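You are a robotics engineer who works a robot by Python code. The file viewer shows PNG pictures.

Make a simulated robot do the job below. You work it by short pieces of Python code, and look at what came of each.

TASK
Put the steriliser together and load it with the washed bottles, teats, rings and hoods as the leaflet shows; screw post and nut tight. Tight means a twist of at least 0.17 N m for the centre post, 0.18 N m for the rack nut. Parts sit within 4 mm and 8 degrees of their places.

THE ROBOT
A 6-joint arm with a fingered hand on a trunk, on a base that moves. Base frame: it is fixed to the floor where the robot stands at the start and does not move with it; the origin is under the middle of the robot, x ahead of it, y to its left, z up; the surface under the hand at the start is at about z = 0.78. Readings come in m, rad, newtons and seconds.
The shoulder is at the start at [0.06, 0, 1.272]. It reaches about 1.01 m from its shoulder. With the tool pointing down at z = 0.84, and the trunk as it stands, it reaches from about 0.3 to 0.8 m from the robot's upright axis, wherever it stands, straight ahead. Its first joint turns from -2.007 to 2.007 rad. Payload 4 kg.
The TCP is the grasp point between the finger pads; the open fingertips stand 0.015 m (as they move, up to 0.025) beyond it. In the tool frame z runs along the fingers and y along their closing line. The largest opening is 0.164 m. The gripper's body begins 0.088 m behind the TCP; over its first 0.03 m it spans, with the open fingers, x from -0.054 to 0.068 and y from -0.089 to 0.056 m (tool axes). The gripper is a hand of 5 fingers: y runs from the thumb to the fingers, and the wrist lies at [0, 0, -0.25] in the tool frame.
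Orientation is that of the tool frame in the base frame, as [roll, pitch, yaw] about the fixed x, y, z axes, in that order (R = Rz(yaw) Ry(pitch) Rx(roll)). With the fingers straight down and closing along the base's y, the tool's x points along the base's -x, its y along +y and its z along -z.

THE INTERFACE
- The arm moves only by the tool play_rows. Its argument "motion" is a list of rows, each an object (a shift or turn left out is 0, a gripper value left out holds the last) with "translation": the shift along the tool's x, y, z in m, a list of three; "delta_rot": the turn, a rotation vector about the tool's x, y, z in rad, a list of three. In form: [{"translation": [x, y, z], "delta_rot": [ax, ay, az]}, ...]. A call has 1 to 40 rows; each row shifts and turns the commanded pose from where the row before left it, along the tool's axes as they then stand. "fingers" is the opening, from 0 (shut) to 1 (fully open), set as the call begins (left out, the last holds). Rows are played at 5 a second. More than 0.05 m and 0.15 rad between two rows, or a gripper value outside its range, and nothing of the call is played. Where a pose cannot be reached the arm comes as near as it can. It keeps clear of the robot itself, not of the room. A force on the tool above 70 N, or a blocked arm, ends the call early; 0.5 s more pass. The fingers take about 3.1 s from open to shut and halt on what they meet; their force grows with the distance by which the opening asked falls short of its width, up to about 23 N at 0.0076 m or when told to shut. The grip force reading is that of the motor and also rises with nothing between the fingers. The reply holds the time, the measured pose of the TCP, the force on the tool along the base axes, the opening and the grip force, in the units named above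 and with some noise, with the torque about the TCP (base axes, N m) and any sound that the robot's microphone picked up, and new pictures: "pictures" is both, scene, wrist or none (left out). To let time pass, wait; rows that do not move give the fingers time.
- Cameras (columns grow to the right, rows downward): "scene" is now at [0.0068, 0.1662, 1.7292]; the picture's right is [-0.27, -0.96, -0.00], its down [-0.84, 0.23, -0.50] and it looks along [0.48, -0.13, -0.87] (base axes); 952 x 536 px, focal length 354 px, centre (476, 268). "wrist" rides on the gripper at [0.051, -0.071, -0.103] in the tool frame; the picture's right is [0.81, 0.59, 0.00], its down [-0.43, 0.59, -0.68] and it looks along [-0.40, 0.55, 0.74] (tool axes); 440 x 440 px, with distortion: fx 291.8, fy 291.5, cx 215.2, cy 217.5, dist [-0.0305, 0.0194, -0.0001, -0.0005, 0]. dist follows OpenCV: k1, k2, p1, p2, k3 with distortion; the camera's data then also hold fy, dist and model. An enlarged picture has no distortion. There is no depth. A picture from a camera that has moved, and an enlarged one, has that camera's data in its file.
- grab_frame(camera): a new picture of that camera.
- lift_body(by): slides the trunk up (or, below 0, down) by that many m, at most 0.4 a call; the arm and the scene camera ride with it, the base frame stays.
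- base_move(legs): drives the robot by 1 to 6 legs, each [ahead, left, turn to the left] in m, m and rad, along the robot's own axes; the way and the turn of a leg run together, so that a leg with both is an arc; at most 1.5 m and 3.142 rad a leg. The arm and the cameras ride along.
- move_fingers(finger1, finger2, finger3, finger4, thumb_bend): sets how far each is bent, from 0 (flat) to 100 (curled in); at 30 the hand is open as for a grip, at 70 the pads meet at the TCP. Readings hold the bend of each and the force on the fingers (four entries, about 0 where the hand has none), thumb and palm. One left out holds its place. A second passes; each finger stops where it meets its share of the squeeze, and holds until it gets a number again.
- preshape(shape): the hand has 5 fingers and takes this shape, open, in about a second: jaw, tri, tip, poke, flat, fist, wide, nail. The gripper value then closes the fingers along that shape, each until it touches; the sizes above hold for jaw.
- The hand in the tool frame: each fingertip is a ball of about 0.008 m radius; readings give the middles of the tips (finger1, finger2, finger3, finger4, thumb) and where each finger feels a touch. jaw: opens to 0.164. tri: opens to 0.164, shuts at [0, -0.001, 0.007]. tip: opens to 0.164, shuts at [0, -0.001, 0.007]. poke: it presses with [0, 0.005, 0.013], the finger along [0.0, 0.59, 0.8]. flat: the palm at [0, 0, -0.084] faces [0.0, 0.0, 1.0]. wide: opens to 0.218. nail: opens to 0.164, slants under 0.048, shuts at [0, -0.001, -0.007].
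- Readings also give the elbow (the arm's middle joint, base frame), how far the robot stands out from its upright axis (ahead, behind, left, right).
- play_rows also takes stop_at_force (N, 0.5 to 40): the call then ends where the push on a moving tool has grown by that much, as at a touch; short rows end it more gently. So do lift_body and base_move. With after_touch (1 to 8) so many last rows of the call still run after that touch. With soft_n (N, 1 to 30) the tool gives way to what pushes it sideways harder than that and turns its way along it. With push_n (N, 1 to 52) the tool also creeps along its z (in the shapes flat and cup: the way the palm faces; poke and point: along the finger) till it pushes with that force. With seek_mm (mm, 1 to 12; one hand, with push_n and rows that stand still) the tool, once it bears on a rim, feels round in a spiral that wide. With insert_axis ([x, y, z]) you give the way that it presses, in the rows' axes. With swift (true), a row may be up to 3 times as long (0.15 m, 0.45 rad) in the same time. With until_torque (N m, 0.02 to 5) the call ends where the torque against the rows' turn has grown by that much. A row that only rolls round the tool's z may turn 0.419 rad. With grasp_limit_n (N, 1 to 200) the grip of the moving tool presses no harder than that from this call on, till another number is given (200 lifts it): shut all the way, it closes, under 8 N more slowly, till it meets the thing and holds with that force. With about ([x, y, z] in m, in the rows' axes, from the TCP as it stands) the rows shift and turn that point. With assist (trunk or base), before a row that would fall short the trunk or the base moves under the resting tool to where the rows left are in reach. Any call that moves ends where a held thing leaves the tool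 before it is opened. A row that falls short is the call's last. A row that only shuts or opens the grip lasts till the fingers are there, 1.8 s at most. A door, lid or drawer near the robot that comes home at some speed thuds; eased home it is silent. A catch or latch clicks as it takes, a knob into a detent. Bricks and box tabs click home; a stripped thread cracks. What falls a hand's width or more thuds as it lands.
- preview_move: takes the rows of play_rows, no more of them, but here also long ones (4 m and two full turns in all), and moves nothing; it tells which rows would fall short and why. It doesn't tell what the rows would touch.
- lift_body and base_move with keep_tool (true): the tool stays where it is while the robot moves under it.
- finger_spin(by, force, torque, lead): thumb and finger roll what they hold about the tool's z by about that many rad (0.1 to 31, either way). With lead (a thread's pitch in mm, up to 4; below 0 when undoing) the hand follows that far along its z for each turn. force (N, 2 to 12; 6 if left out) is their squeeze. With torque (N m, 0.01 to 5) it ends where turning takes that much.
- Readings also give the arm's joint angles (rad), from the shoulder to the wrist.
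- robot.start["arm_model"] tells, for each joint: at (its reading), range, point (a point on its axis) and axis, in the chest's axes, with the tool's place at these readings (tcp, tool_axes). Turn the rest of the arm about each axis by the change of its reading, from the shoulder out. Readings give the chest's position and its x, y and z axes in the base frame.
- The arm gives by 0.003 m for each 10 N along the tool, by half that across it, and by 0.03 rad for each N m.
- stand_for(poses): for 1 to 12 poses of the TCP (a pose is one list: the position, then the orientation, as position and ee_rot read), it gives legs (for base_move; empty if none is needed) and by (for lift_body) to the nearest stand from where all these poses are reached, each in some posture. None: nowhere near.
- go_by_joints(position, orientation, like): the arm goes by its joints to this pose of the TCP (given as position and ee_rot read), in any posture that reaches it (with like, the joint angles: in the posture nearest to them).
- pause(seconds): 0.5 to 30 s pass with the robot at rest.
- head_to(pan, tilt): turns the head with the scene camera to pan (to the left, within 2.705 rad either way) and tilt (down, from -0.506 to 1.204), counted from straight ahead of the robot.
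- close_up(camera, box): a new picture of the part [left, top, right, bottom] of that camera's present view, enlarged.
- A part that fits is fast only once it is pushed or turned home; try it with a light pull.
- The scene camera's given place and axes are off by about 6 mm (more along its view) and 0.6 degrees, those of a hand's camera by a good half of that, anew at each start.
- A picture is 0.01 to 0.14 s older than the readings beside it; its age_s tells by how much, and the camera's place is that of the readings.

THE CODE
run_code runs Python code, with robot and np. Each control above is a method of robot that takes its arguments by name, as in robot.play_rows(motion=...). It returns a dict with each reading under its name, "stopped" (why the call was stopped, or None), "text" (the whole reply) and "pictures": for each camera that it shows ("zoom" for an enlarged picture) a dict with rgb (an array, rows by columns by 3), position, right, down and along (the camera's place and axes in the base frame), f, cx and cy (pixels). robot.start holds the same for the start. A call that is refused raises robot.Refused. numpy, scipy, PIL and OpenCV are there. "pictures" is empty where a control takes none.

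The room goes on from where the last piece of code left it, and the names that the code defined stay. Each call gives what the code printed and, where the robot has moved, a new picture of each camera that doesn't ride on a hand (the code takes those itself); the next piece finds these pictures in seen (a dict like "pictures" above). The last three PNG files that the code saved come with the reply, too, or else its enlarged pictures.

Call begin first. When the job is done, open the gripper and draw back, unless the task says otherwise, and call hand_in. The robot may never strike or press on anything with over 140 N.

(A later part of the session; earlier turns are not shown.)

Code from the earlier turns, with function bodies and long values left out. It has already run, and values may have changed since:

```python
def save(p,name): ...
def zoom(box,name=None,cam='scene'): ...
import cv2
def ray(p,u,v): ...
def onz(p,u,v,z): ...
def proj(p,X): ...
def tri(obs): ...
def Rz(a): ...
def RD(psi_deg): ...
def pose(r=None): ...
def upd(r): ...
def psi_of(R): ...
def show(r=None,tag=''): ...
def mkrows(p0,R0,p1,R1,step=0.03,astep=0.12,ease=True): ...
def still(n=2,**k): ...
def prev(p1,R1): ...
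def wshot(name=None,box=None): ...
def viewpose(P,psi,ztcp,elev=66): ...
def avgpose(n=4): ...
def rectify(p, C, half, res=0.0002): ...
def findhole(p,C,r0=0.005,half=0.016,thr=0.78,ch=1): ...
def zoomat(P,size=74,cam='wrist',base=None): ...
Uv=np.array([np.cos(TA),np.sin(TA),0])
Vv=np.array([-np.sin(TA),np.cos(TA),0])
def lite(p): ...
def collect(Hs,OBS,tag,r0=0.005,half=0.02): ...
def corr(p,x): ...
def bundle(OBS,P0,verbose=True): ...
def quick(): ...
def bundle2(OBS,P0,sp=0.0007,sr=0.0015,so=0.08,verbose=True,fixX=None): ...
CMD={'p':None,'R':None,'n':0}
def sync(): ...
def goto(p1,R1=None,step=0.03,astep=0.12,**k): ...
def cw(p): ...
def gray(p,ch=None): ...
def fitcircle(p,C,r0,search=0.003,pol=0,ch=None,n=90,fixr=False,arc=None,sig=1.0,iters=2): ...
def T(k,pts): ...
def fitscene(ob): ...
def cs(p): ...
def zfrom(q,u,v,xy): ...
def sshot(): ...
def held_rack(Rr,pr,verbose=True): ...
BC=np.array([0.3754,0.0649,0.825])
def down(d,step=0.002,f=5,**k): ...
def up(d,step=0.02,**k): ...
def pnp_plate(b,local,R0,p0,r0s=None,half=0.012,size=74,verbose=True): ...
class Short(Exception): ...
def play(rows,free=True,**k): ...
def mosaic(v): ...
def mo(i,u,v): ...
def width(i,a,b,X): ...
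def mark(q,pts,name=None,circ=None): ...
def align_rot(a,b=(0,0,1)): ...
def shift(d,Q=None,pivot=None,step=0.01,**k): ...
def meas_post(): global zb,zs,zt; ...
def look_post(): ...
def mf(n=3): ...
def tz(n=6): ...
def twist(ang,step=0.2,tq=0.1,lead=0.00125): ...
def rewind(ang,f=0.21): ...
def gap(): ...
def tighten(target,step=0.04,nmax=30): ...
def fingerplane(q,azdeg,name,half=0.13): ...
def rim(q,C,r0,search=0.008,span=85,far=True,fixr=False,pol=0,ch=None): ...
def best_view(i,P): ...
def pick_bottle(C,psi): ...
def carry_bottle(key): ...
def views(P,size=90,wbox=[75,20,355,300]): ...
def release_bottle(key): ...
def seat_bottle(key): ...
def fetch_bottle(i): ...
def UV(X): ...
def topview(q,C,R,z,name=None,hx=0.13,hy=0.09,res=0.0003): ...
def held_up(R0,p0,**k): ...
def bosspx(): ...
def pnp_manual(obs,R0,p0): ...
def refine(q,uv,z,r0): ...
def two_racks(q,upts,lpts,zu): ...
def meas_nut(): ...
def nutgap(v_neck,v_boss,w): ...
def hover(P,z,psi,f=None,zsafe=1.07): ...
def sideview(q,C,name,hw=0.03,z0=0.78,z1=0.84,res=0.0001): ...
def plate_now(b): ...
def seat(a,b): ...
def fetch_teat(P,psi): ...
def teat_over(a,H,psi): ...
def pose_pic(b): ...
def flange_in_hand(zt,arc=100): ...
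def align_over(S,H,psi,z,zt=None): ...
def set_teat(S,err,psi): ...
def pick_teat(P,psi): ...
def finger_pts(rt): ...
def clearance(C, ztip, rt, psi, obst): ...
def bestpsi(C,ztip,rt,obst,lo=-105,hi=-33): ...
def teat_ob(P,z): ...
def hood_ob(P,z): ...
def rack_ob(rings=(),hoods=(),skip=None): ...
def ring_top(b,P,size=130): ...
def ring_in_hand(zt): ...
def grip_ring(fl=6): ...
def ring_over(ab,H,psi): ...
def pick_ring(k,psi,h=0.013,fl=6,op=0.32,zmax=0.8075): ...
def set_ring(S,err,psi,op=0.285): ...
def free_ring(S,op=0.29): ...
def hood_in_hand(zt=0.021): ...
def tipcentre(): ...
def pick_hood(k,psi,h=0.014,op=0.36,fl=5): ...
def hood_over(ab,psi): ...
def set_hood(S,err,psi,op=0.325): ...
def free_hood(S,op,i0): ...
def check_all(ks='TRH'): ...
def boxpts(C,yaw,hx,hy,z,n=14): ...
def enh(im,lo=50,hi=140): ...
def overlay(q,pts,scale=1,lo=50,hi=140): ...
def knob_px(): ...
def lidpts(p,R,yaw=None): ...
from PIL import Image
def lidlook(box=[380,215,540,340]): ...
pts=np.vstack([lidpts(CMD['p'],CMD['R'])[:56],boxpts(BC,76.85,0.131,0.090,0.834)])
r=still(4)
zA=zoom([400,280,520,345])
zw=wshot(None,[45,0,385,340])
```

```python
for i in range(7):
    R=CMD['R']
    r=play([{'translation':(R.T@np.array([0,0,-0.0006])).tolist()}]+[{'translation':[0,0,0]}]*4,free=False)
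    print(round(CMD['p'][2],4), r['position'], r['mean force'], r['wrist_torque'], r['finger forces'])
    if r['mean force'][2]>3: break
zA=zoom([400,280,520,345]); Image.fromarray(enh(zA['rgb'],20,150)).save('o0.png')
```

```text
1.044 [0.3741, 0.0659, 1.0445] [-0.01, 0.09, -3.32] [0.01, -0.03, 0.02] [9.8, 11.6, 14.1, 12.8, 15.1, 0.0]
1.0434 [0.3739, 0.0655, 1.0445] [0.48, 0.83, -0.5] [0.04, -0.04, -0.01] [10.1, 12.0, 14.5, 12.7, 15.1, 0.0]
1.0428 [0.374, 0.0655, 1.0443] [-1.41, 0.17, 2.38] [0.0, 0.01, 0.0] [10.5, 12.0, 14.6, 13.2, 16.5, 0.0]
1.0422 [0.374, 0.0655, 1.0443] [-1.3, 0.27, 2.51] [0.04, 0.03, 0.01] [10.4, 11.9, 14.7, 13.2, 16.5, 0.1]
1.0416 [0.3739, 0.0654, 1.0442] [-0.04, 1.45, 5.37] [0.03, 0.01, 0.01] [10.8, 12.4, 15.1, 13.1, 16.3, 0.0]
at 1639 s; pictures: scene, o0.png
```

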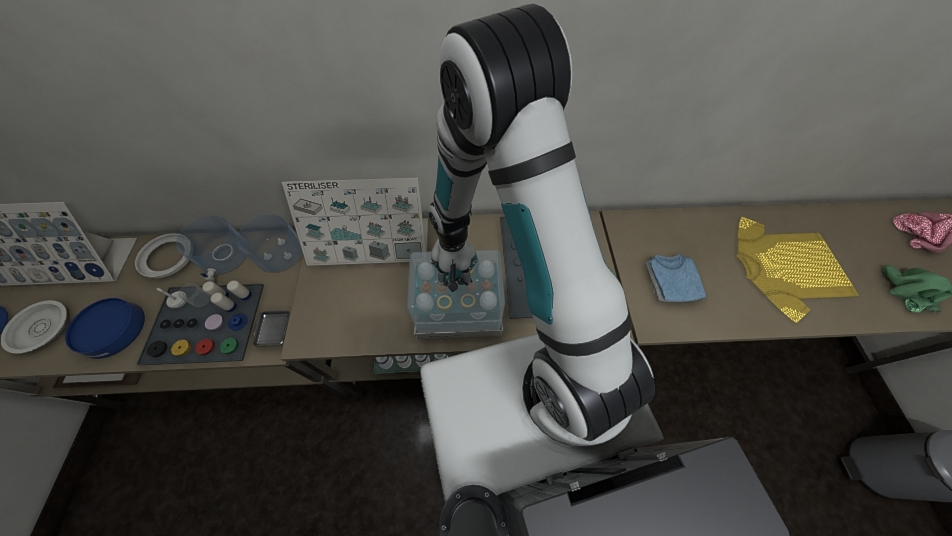

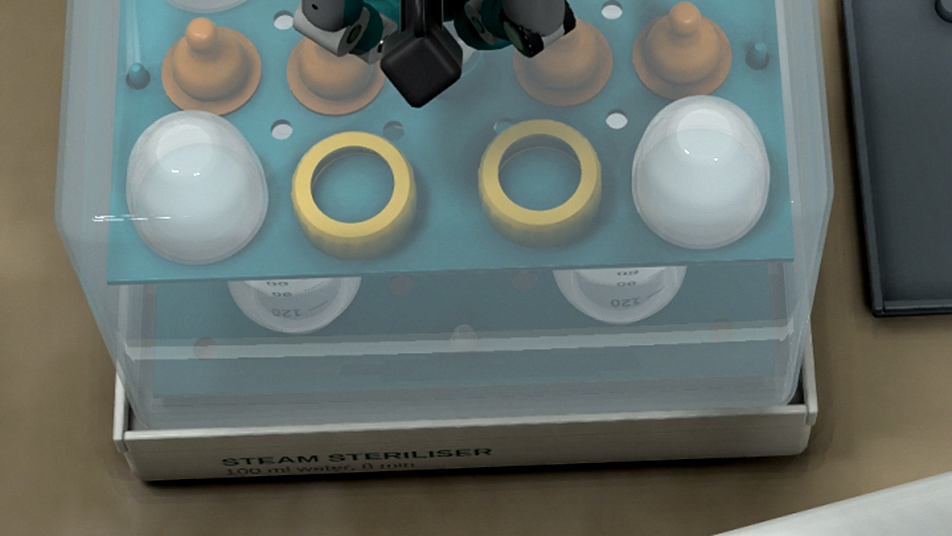

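```python
R=CMD['R']
r=play([{'translation':(R.T@np.array([0,0,0.0016])).tolist()}]+[{'translation':[0,0,0]}]*4,free=False); print(r['position'],r['mean force'])
r=still(8,fingers=0.33); show(); print(r['fingertips'])
r=up(0.05,step=0.005,stop_at_force=4); show(); print(r['stopped'])
r=up(0.06,step=0.02); show()
zA=zoom([385,235,535,345]); Image.fromarray(enh(zA['rgb'],20,150)).save('o0.png')
w=wshot('w0.png')
```

```text
[0.3739, 0.0655, 1.0445] [0.36, -0.74, 0.14]
 t 1643.5 p [0.3747 0.063  1.0445] psi -67.3 z [ 0.001   0.0069 -1.    ] F [0.5, 0.2, -0.6] T [0.02, 0.03, -0.04] op 0.0553 ff 0.1 [0.0, 0.1, 0.0, 0.0, 0.0, 0.0]
[[0.0338, -0.0115, 0.0062], [0.0215, 0.0277, 0.0059], [-0.0207, 0.0286, 0.0061], [-0.0329, -0.0091, 0.0056], [0.0, -0.0343, 0.007]]
 t 1646.3 p [0.3747 0.0664 1.0939] psi -67.4 z [ 0.0035  0.0036 -1.    ] F [0.4, 0.2, -0.5] T [-0.01, 0.02, 0.05] op 0.0553 ff 0.1 [0.0, 0.1, 0.1, 0.0, 0.1, 0.0]
None
 t 1647.9 p [0.3749 0.0659 1.1533] psi -67.4 z [ 0.0016  0.0028 -1.    ] F [-0.4, -0.7, -0.1] T [0.03, -0.03, 0.0] op 0.0553 ff 0.0 [0.0, 0.0, 0.0, 0.0, 0.1, 0.0]
at 1648 s; pictures: scene, o0.png, w0.png
```

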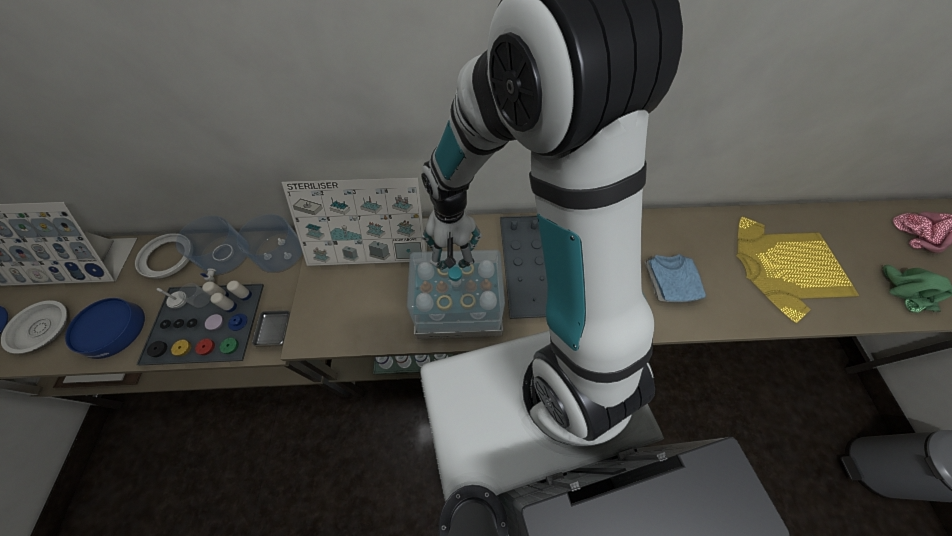

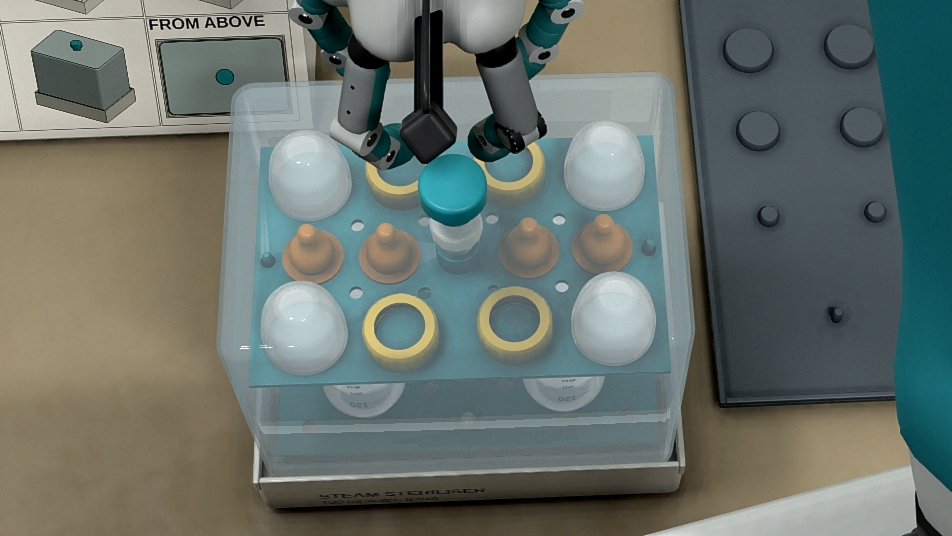

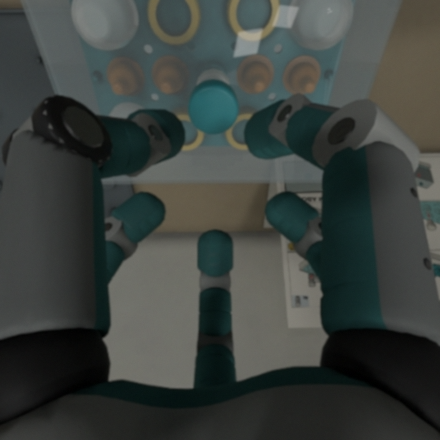

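```python
r=up(0.03,step=0.02)
r=still(12,fingers=1.0,grasp_limit_n=200); show()
w=wshot('w0.png')
```

```text
 t 1653.1 p [0.3742 0.0645 1.1842] psi -67.2 z [-0.0005  0.0052 -1.    ] F [0.1, 0.8, 0.2] T [0.0, 0.01, -0.01] op 0.1639 ff 0.0 [0.1, 0.1, 0.0, 0.1, 0.1, 0.0]
at 1653 s; pictures: scene, w0.png
```

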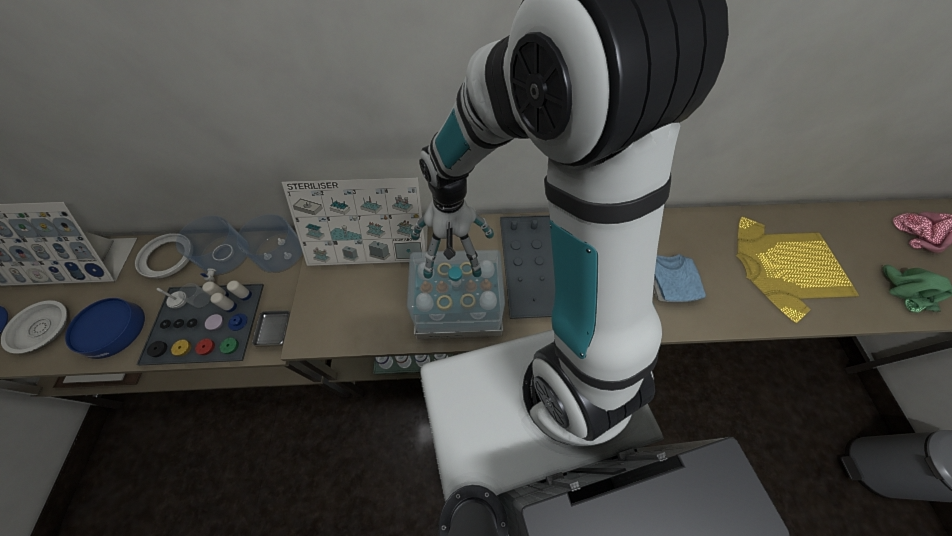

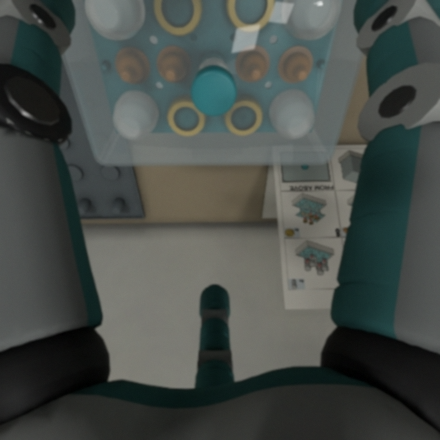

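```python
U3=np.r_[Uv[:2],0]; V3=np.r_[Vv[:2],0]
pL=np.r_[BC[:2],1.184]+0.27*V3+0.01*U3
print(prev(pL,-157))
r=goto(pL,-157,step=0.02,astep=0.1); r=up(-0.11,step=0.02); show()
w=wshot('w0.png')
z=zoomat(np.r_[BC[:2],0.84]+0.13*V3,size=240,base=w); Image.fromarray(cv2.resize(enh(z['rgb'],20,160),None,fx=2,fy=2,interpolation=cv2.INTER_CUBIC)).save('o2.png')
zA=zoom([385,235,535,345]); Image.fromarray(enh(zA['rgb'],20,150)).save('o0.png')
```

```text
every row is in reach
fingertips at the last pose, as now bent (base frame): [[0.513, 0.386, 1.177], [0.522, 0.28, 1.177], [0.425, 0.239, 1.177], [0.355, 0.319, 1.176], [0.41, 0.41, 1.176]]
 t 1659.4 p [0.4423 0.3265 1.0743] psi -156.9 z [-0.0016 -0.0013 -1.    ] F [-0.9, -0.3, -0.7] T [-0.04, -0.03, -0.02] op 0.1639 ff 0.0 [0.0, 0.1, 0.1, 0.0, 0.0, 0.0]
at 1659 s; pictures: scene, w0.png, o2.png, o0.png
```

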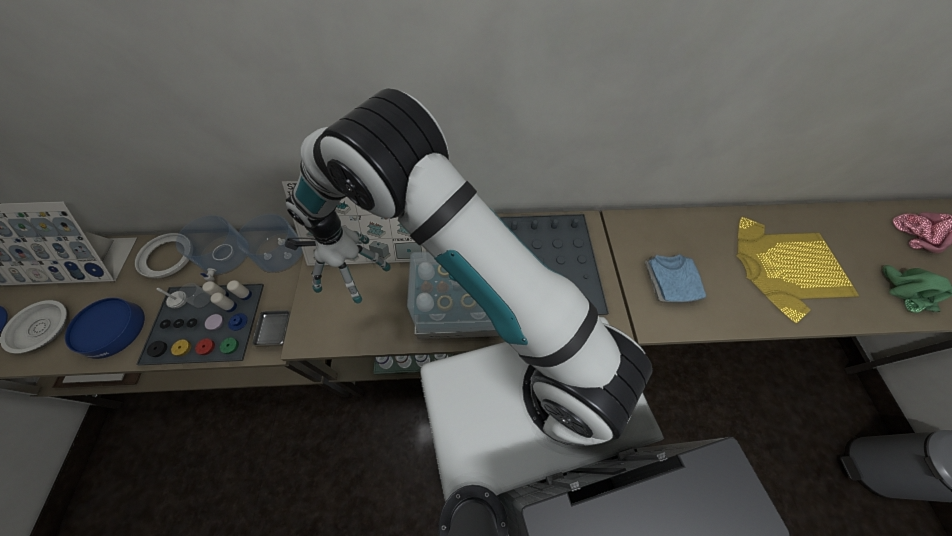

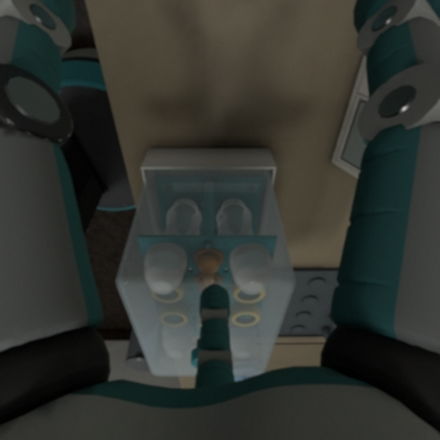

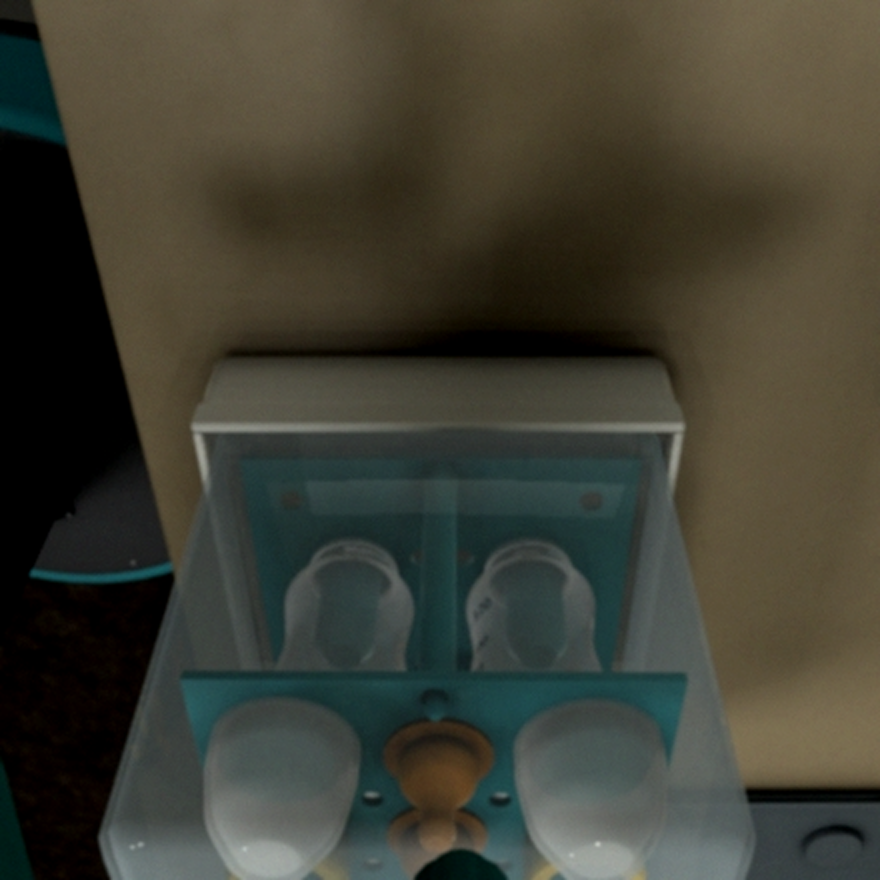

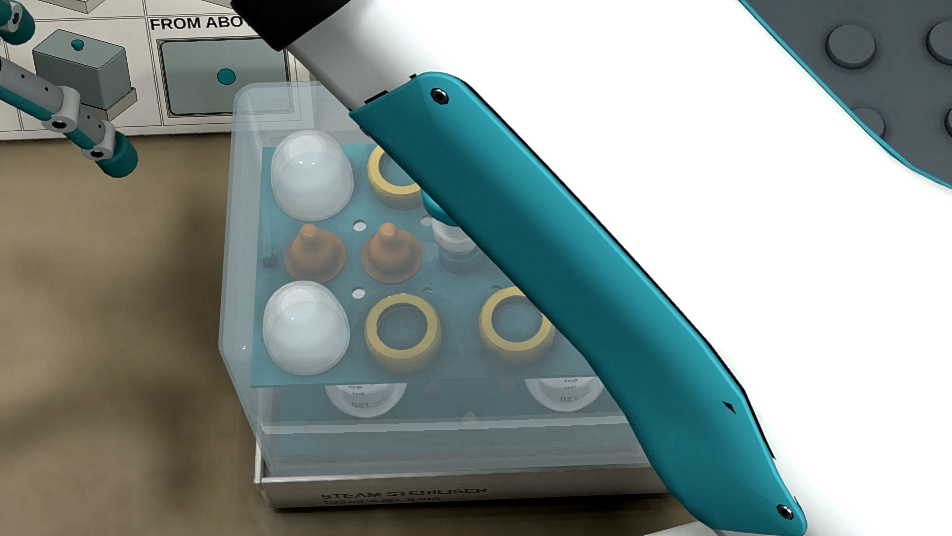

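```python
r=up(0.11,step=0.02)
pM=np.r_[BC[:2],1.184]+0.03*U3
r=goto(pM,-67,step=0.02,astep=0.1); show()
pR=np.r_[BC[:2],1.184]-0.27*V3+0.03*U3
t=prev(pR,23); print(t)
if t.startswith('every row'):
    r=goto(pR,23,step=0.02,astep=0.1); r=up(-0.11,step=0.02); show()
    w=wshot('w0.png')
    z=zoomat(np.r_[BC[:2],0.87]-0.13*V3,size=200,base=w); Image.fromarray(cv2.resize(enh(z['rgb'],20,160),None,fx=2,fy=2,interpolation=cv2.INTER_CUBIC)).save('o2.png')
zA=zoom([385,235,535,345]); Image.fromarray(enh(zA['rgb'],20,150)).save('o0.png')
```

```text
t 1665.3 p [0.4055 0.0566 1.1857] psi -66.9 z [ 0.0028  0.0001 -1.    ] F [0.2, 0.6, -0.7] T [-0.01, -0.04, -0.02] op 0.1639 ff 0.0 [0.0, 0.0, 0.0, 0.0, 0.1, 0.0]
every row is in reach
fingertips at the last pose, as now bent (base frame): [[0.276, -0.263, 1.176], [0.267, -0.157, 1.176], [0.364, -0.116, 1.176], [0.434, -0.196, 1.176], [0.379, -0.287, 1.176]]
 t 1672.0 p [ 0.3457 -0.2059  1.0747] psi 22.8 z [-0.002  -0.0004 -1.    ] F [0.1, -0.4, -0.9] T [-0.01, -0.01, 0.04] op 0.1639 ff 0.0 [0.1, 0.0, 0.1, 0.1, 0.0, 0.1]
at 1672 s; pictures: scene, w0.png, o2.png, o0.png
```

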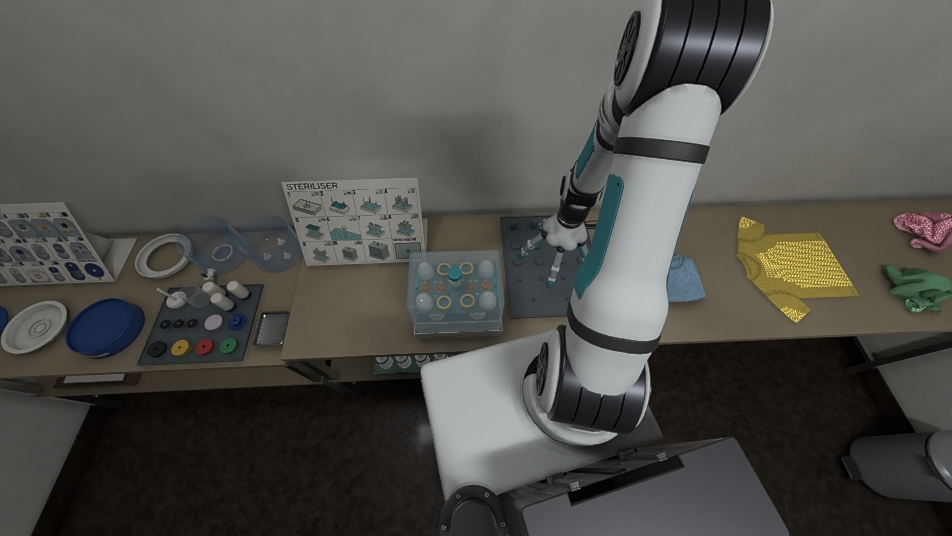

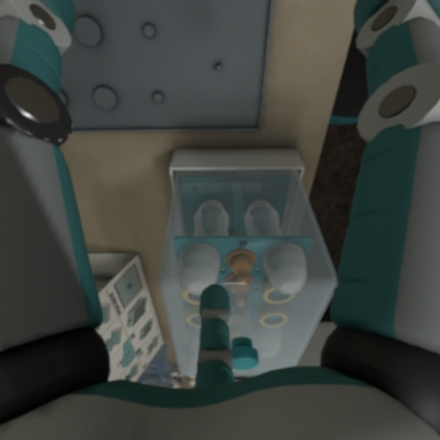

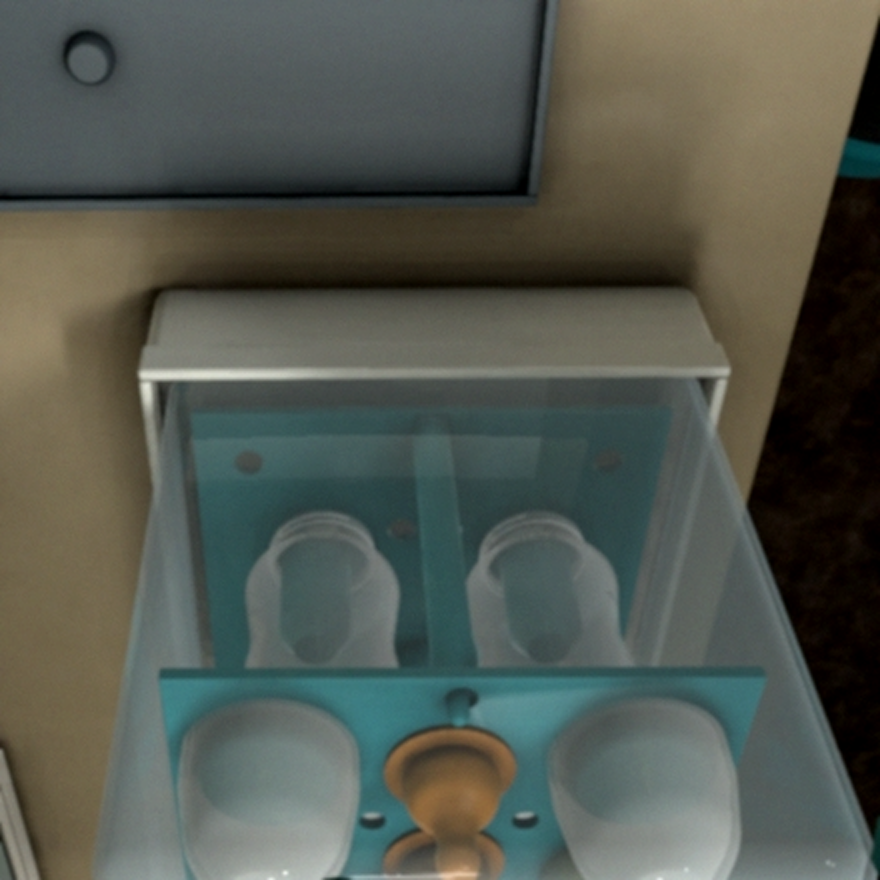

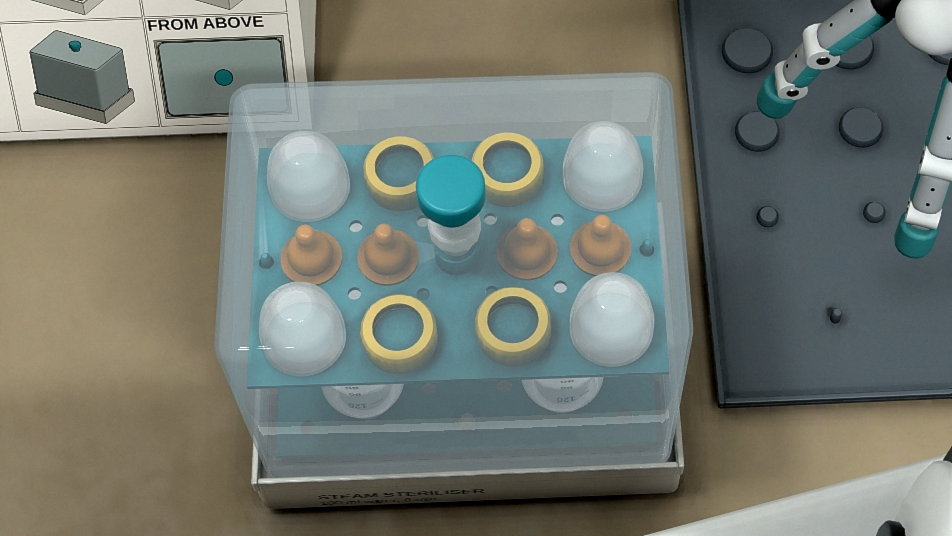

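```python
r=up(0.12,step=0.02); r=goto(CMD['p']-0.06*V3,CMD['R'],step=0.02); show()
r=upd(robot.pause(seconds=3))
zl=zoom([275,175,435,270]); Image.fromarray(enh(zl['rgb'],10,170)).save('o1.png')
zA=zoom([385,235,535,345]); Image.fromarray(enh(zA['rgb'],20,150)).save('o0.png')
s0=robot.start['pictures']['scene']; Image.fromarray(s0['rgb']).save('o2.png')
```

```text
t 1675.8 p [ 0.331  -0.2646  1.1956] psi 23.0 z [-0.0025  0.0007 -1.    ] F [-0.1, -0.3, 0.8] T [0.0, -0.03, 0.0] op 0.1639 ff 0.0 [0.0, 0.0, 0.1, 0.0, 0.0, 0.0]
at 1679 s; pictures: scene, o1.png, o0.png, o2.png
```

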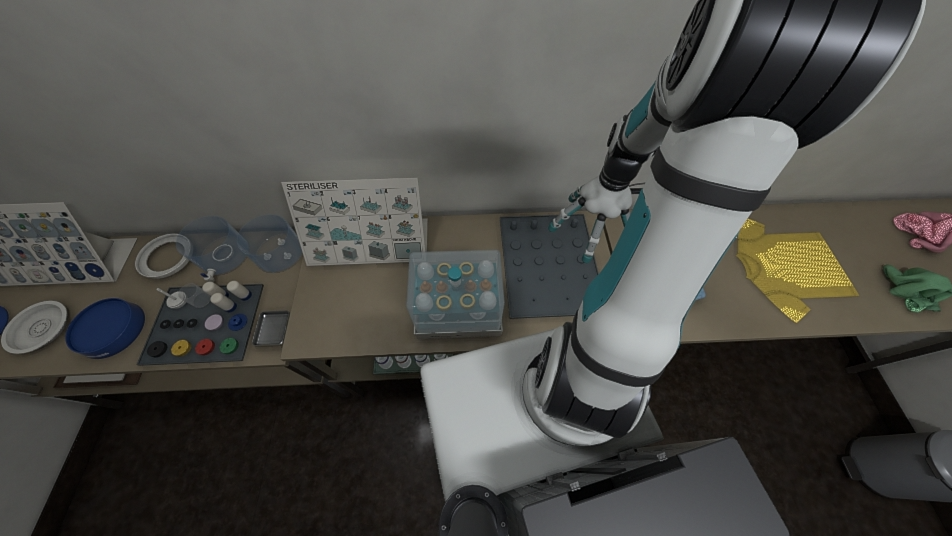

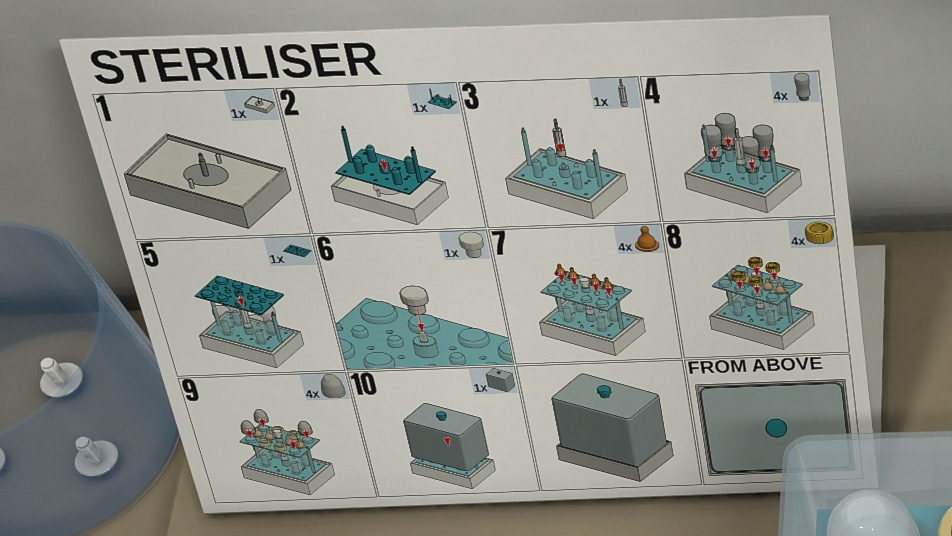

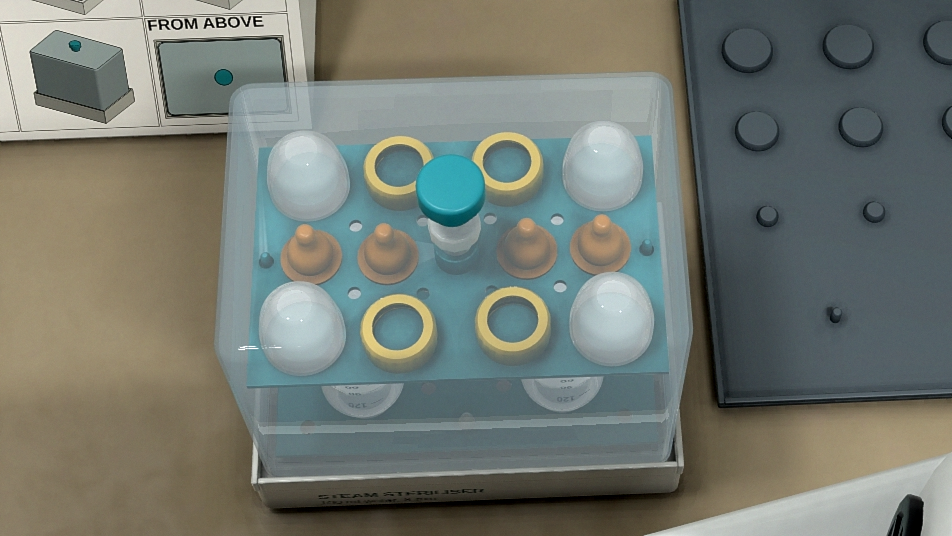

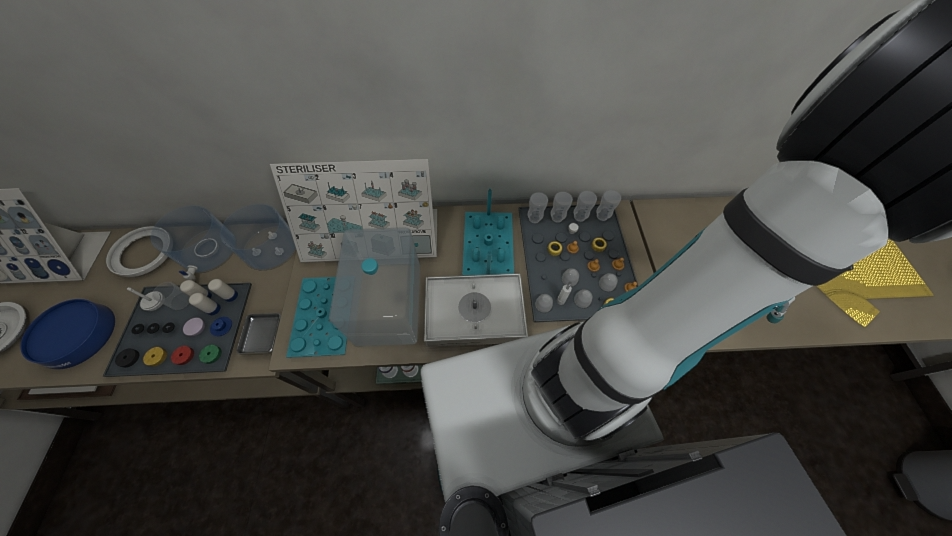

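Request:
hand_in()

```text
Handed in.
```

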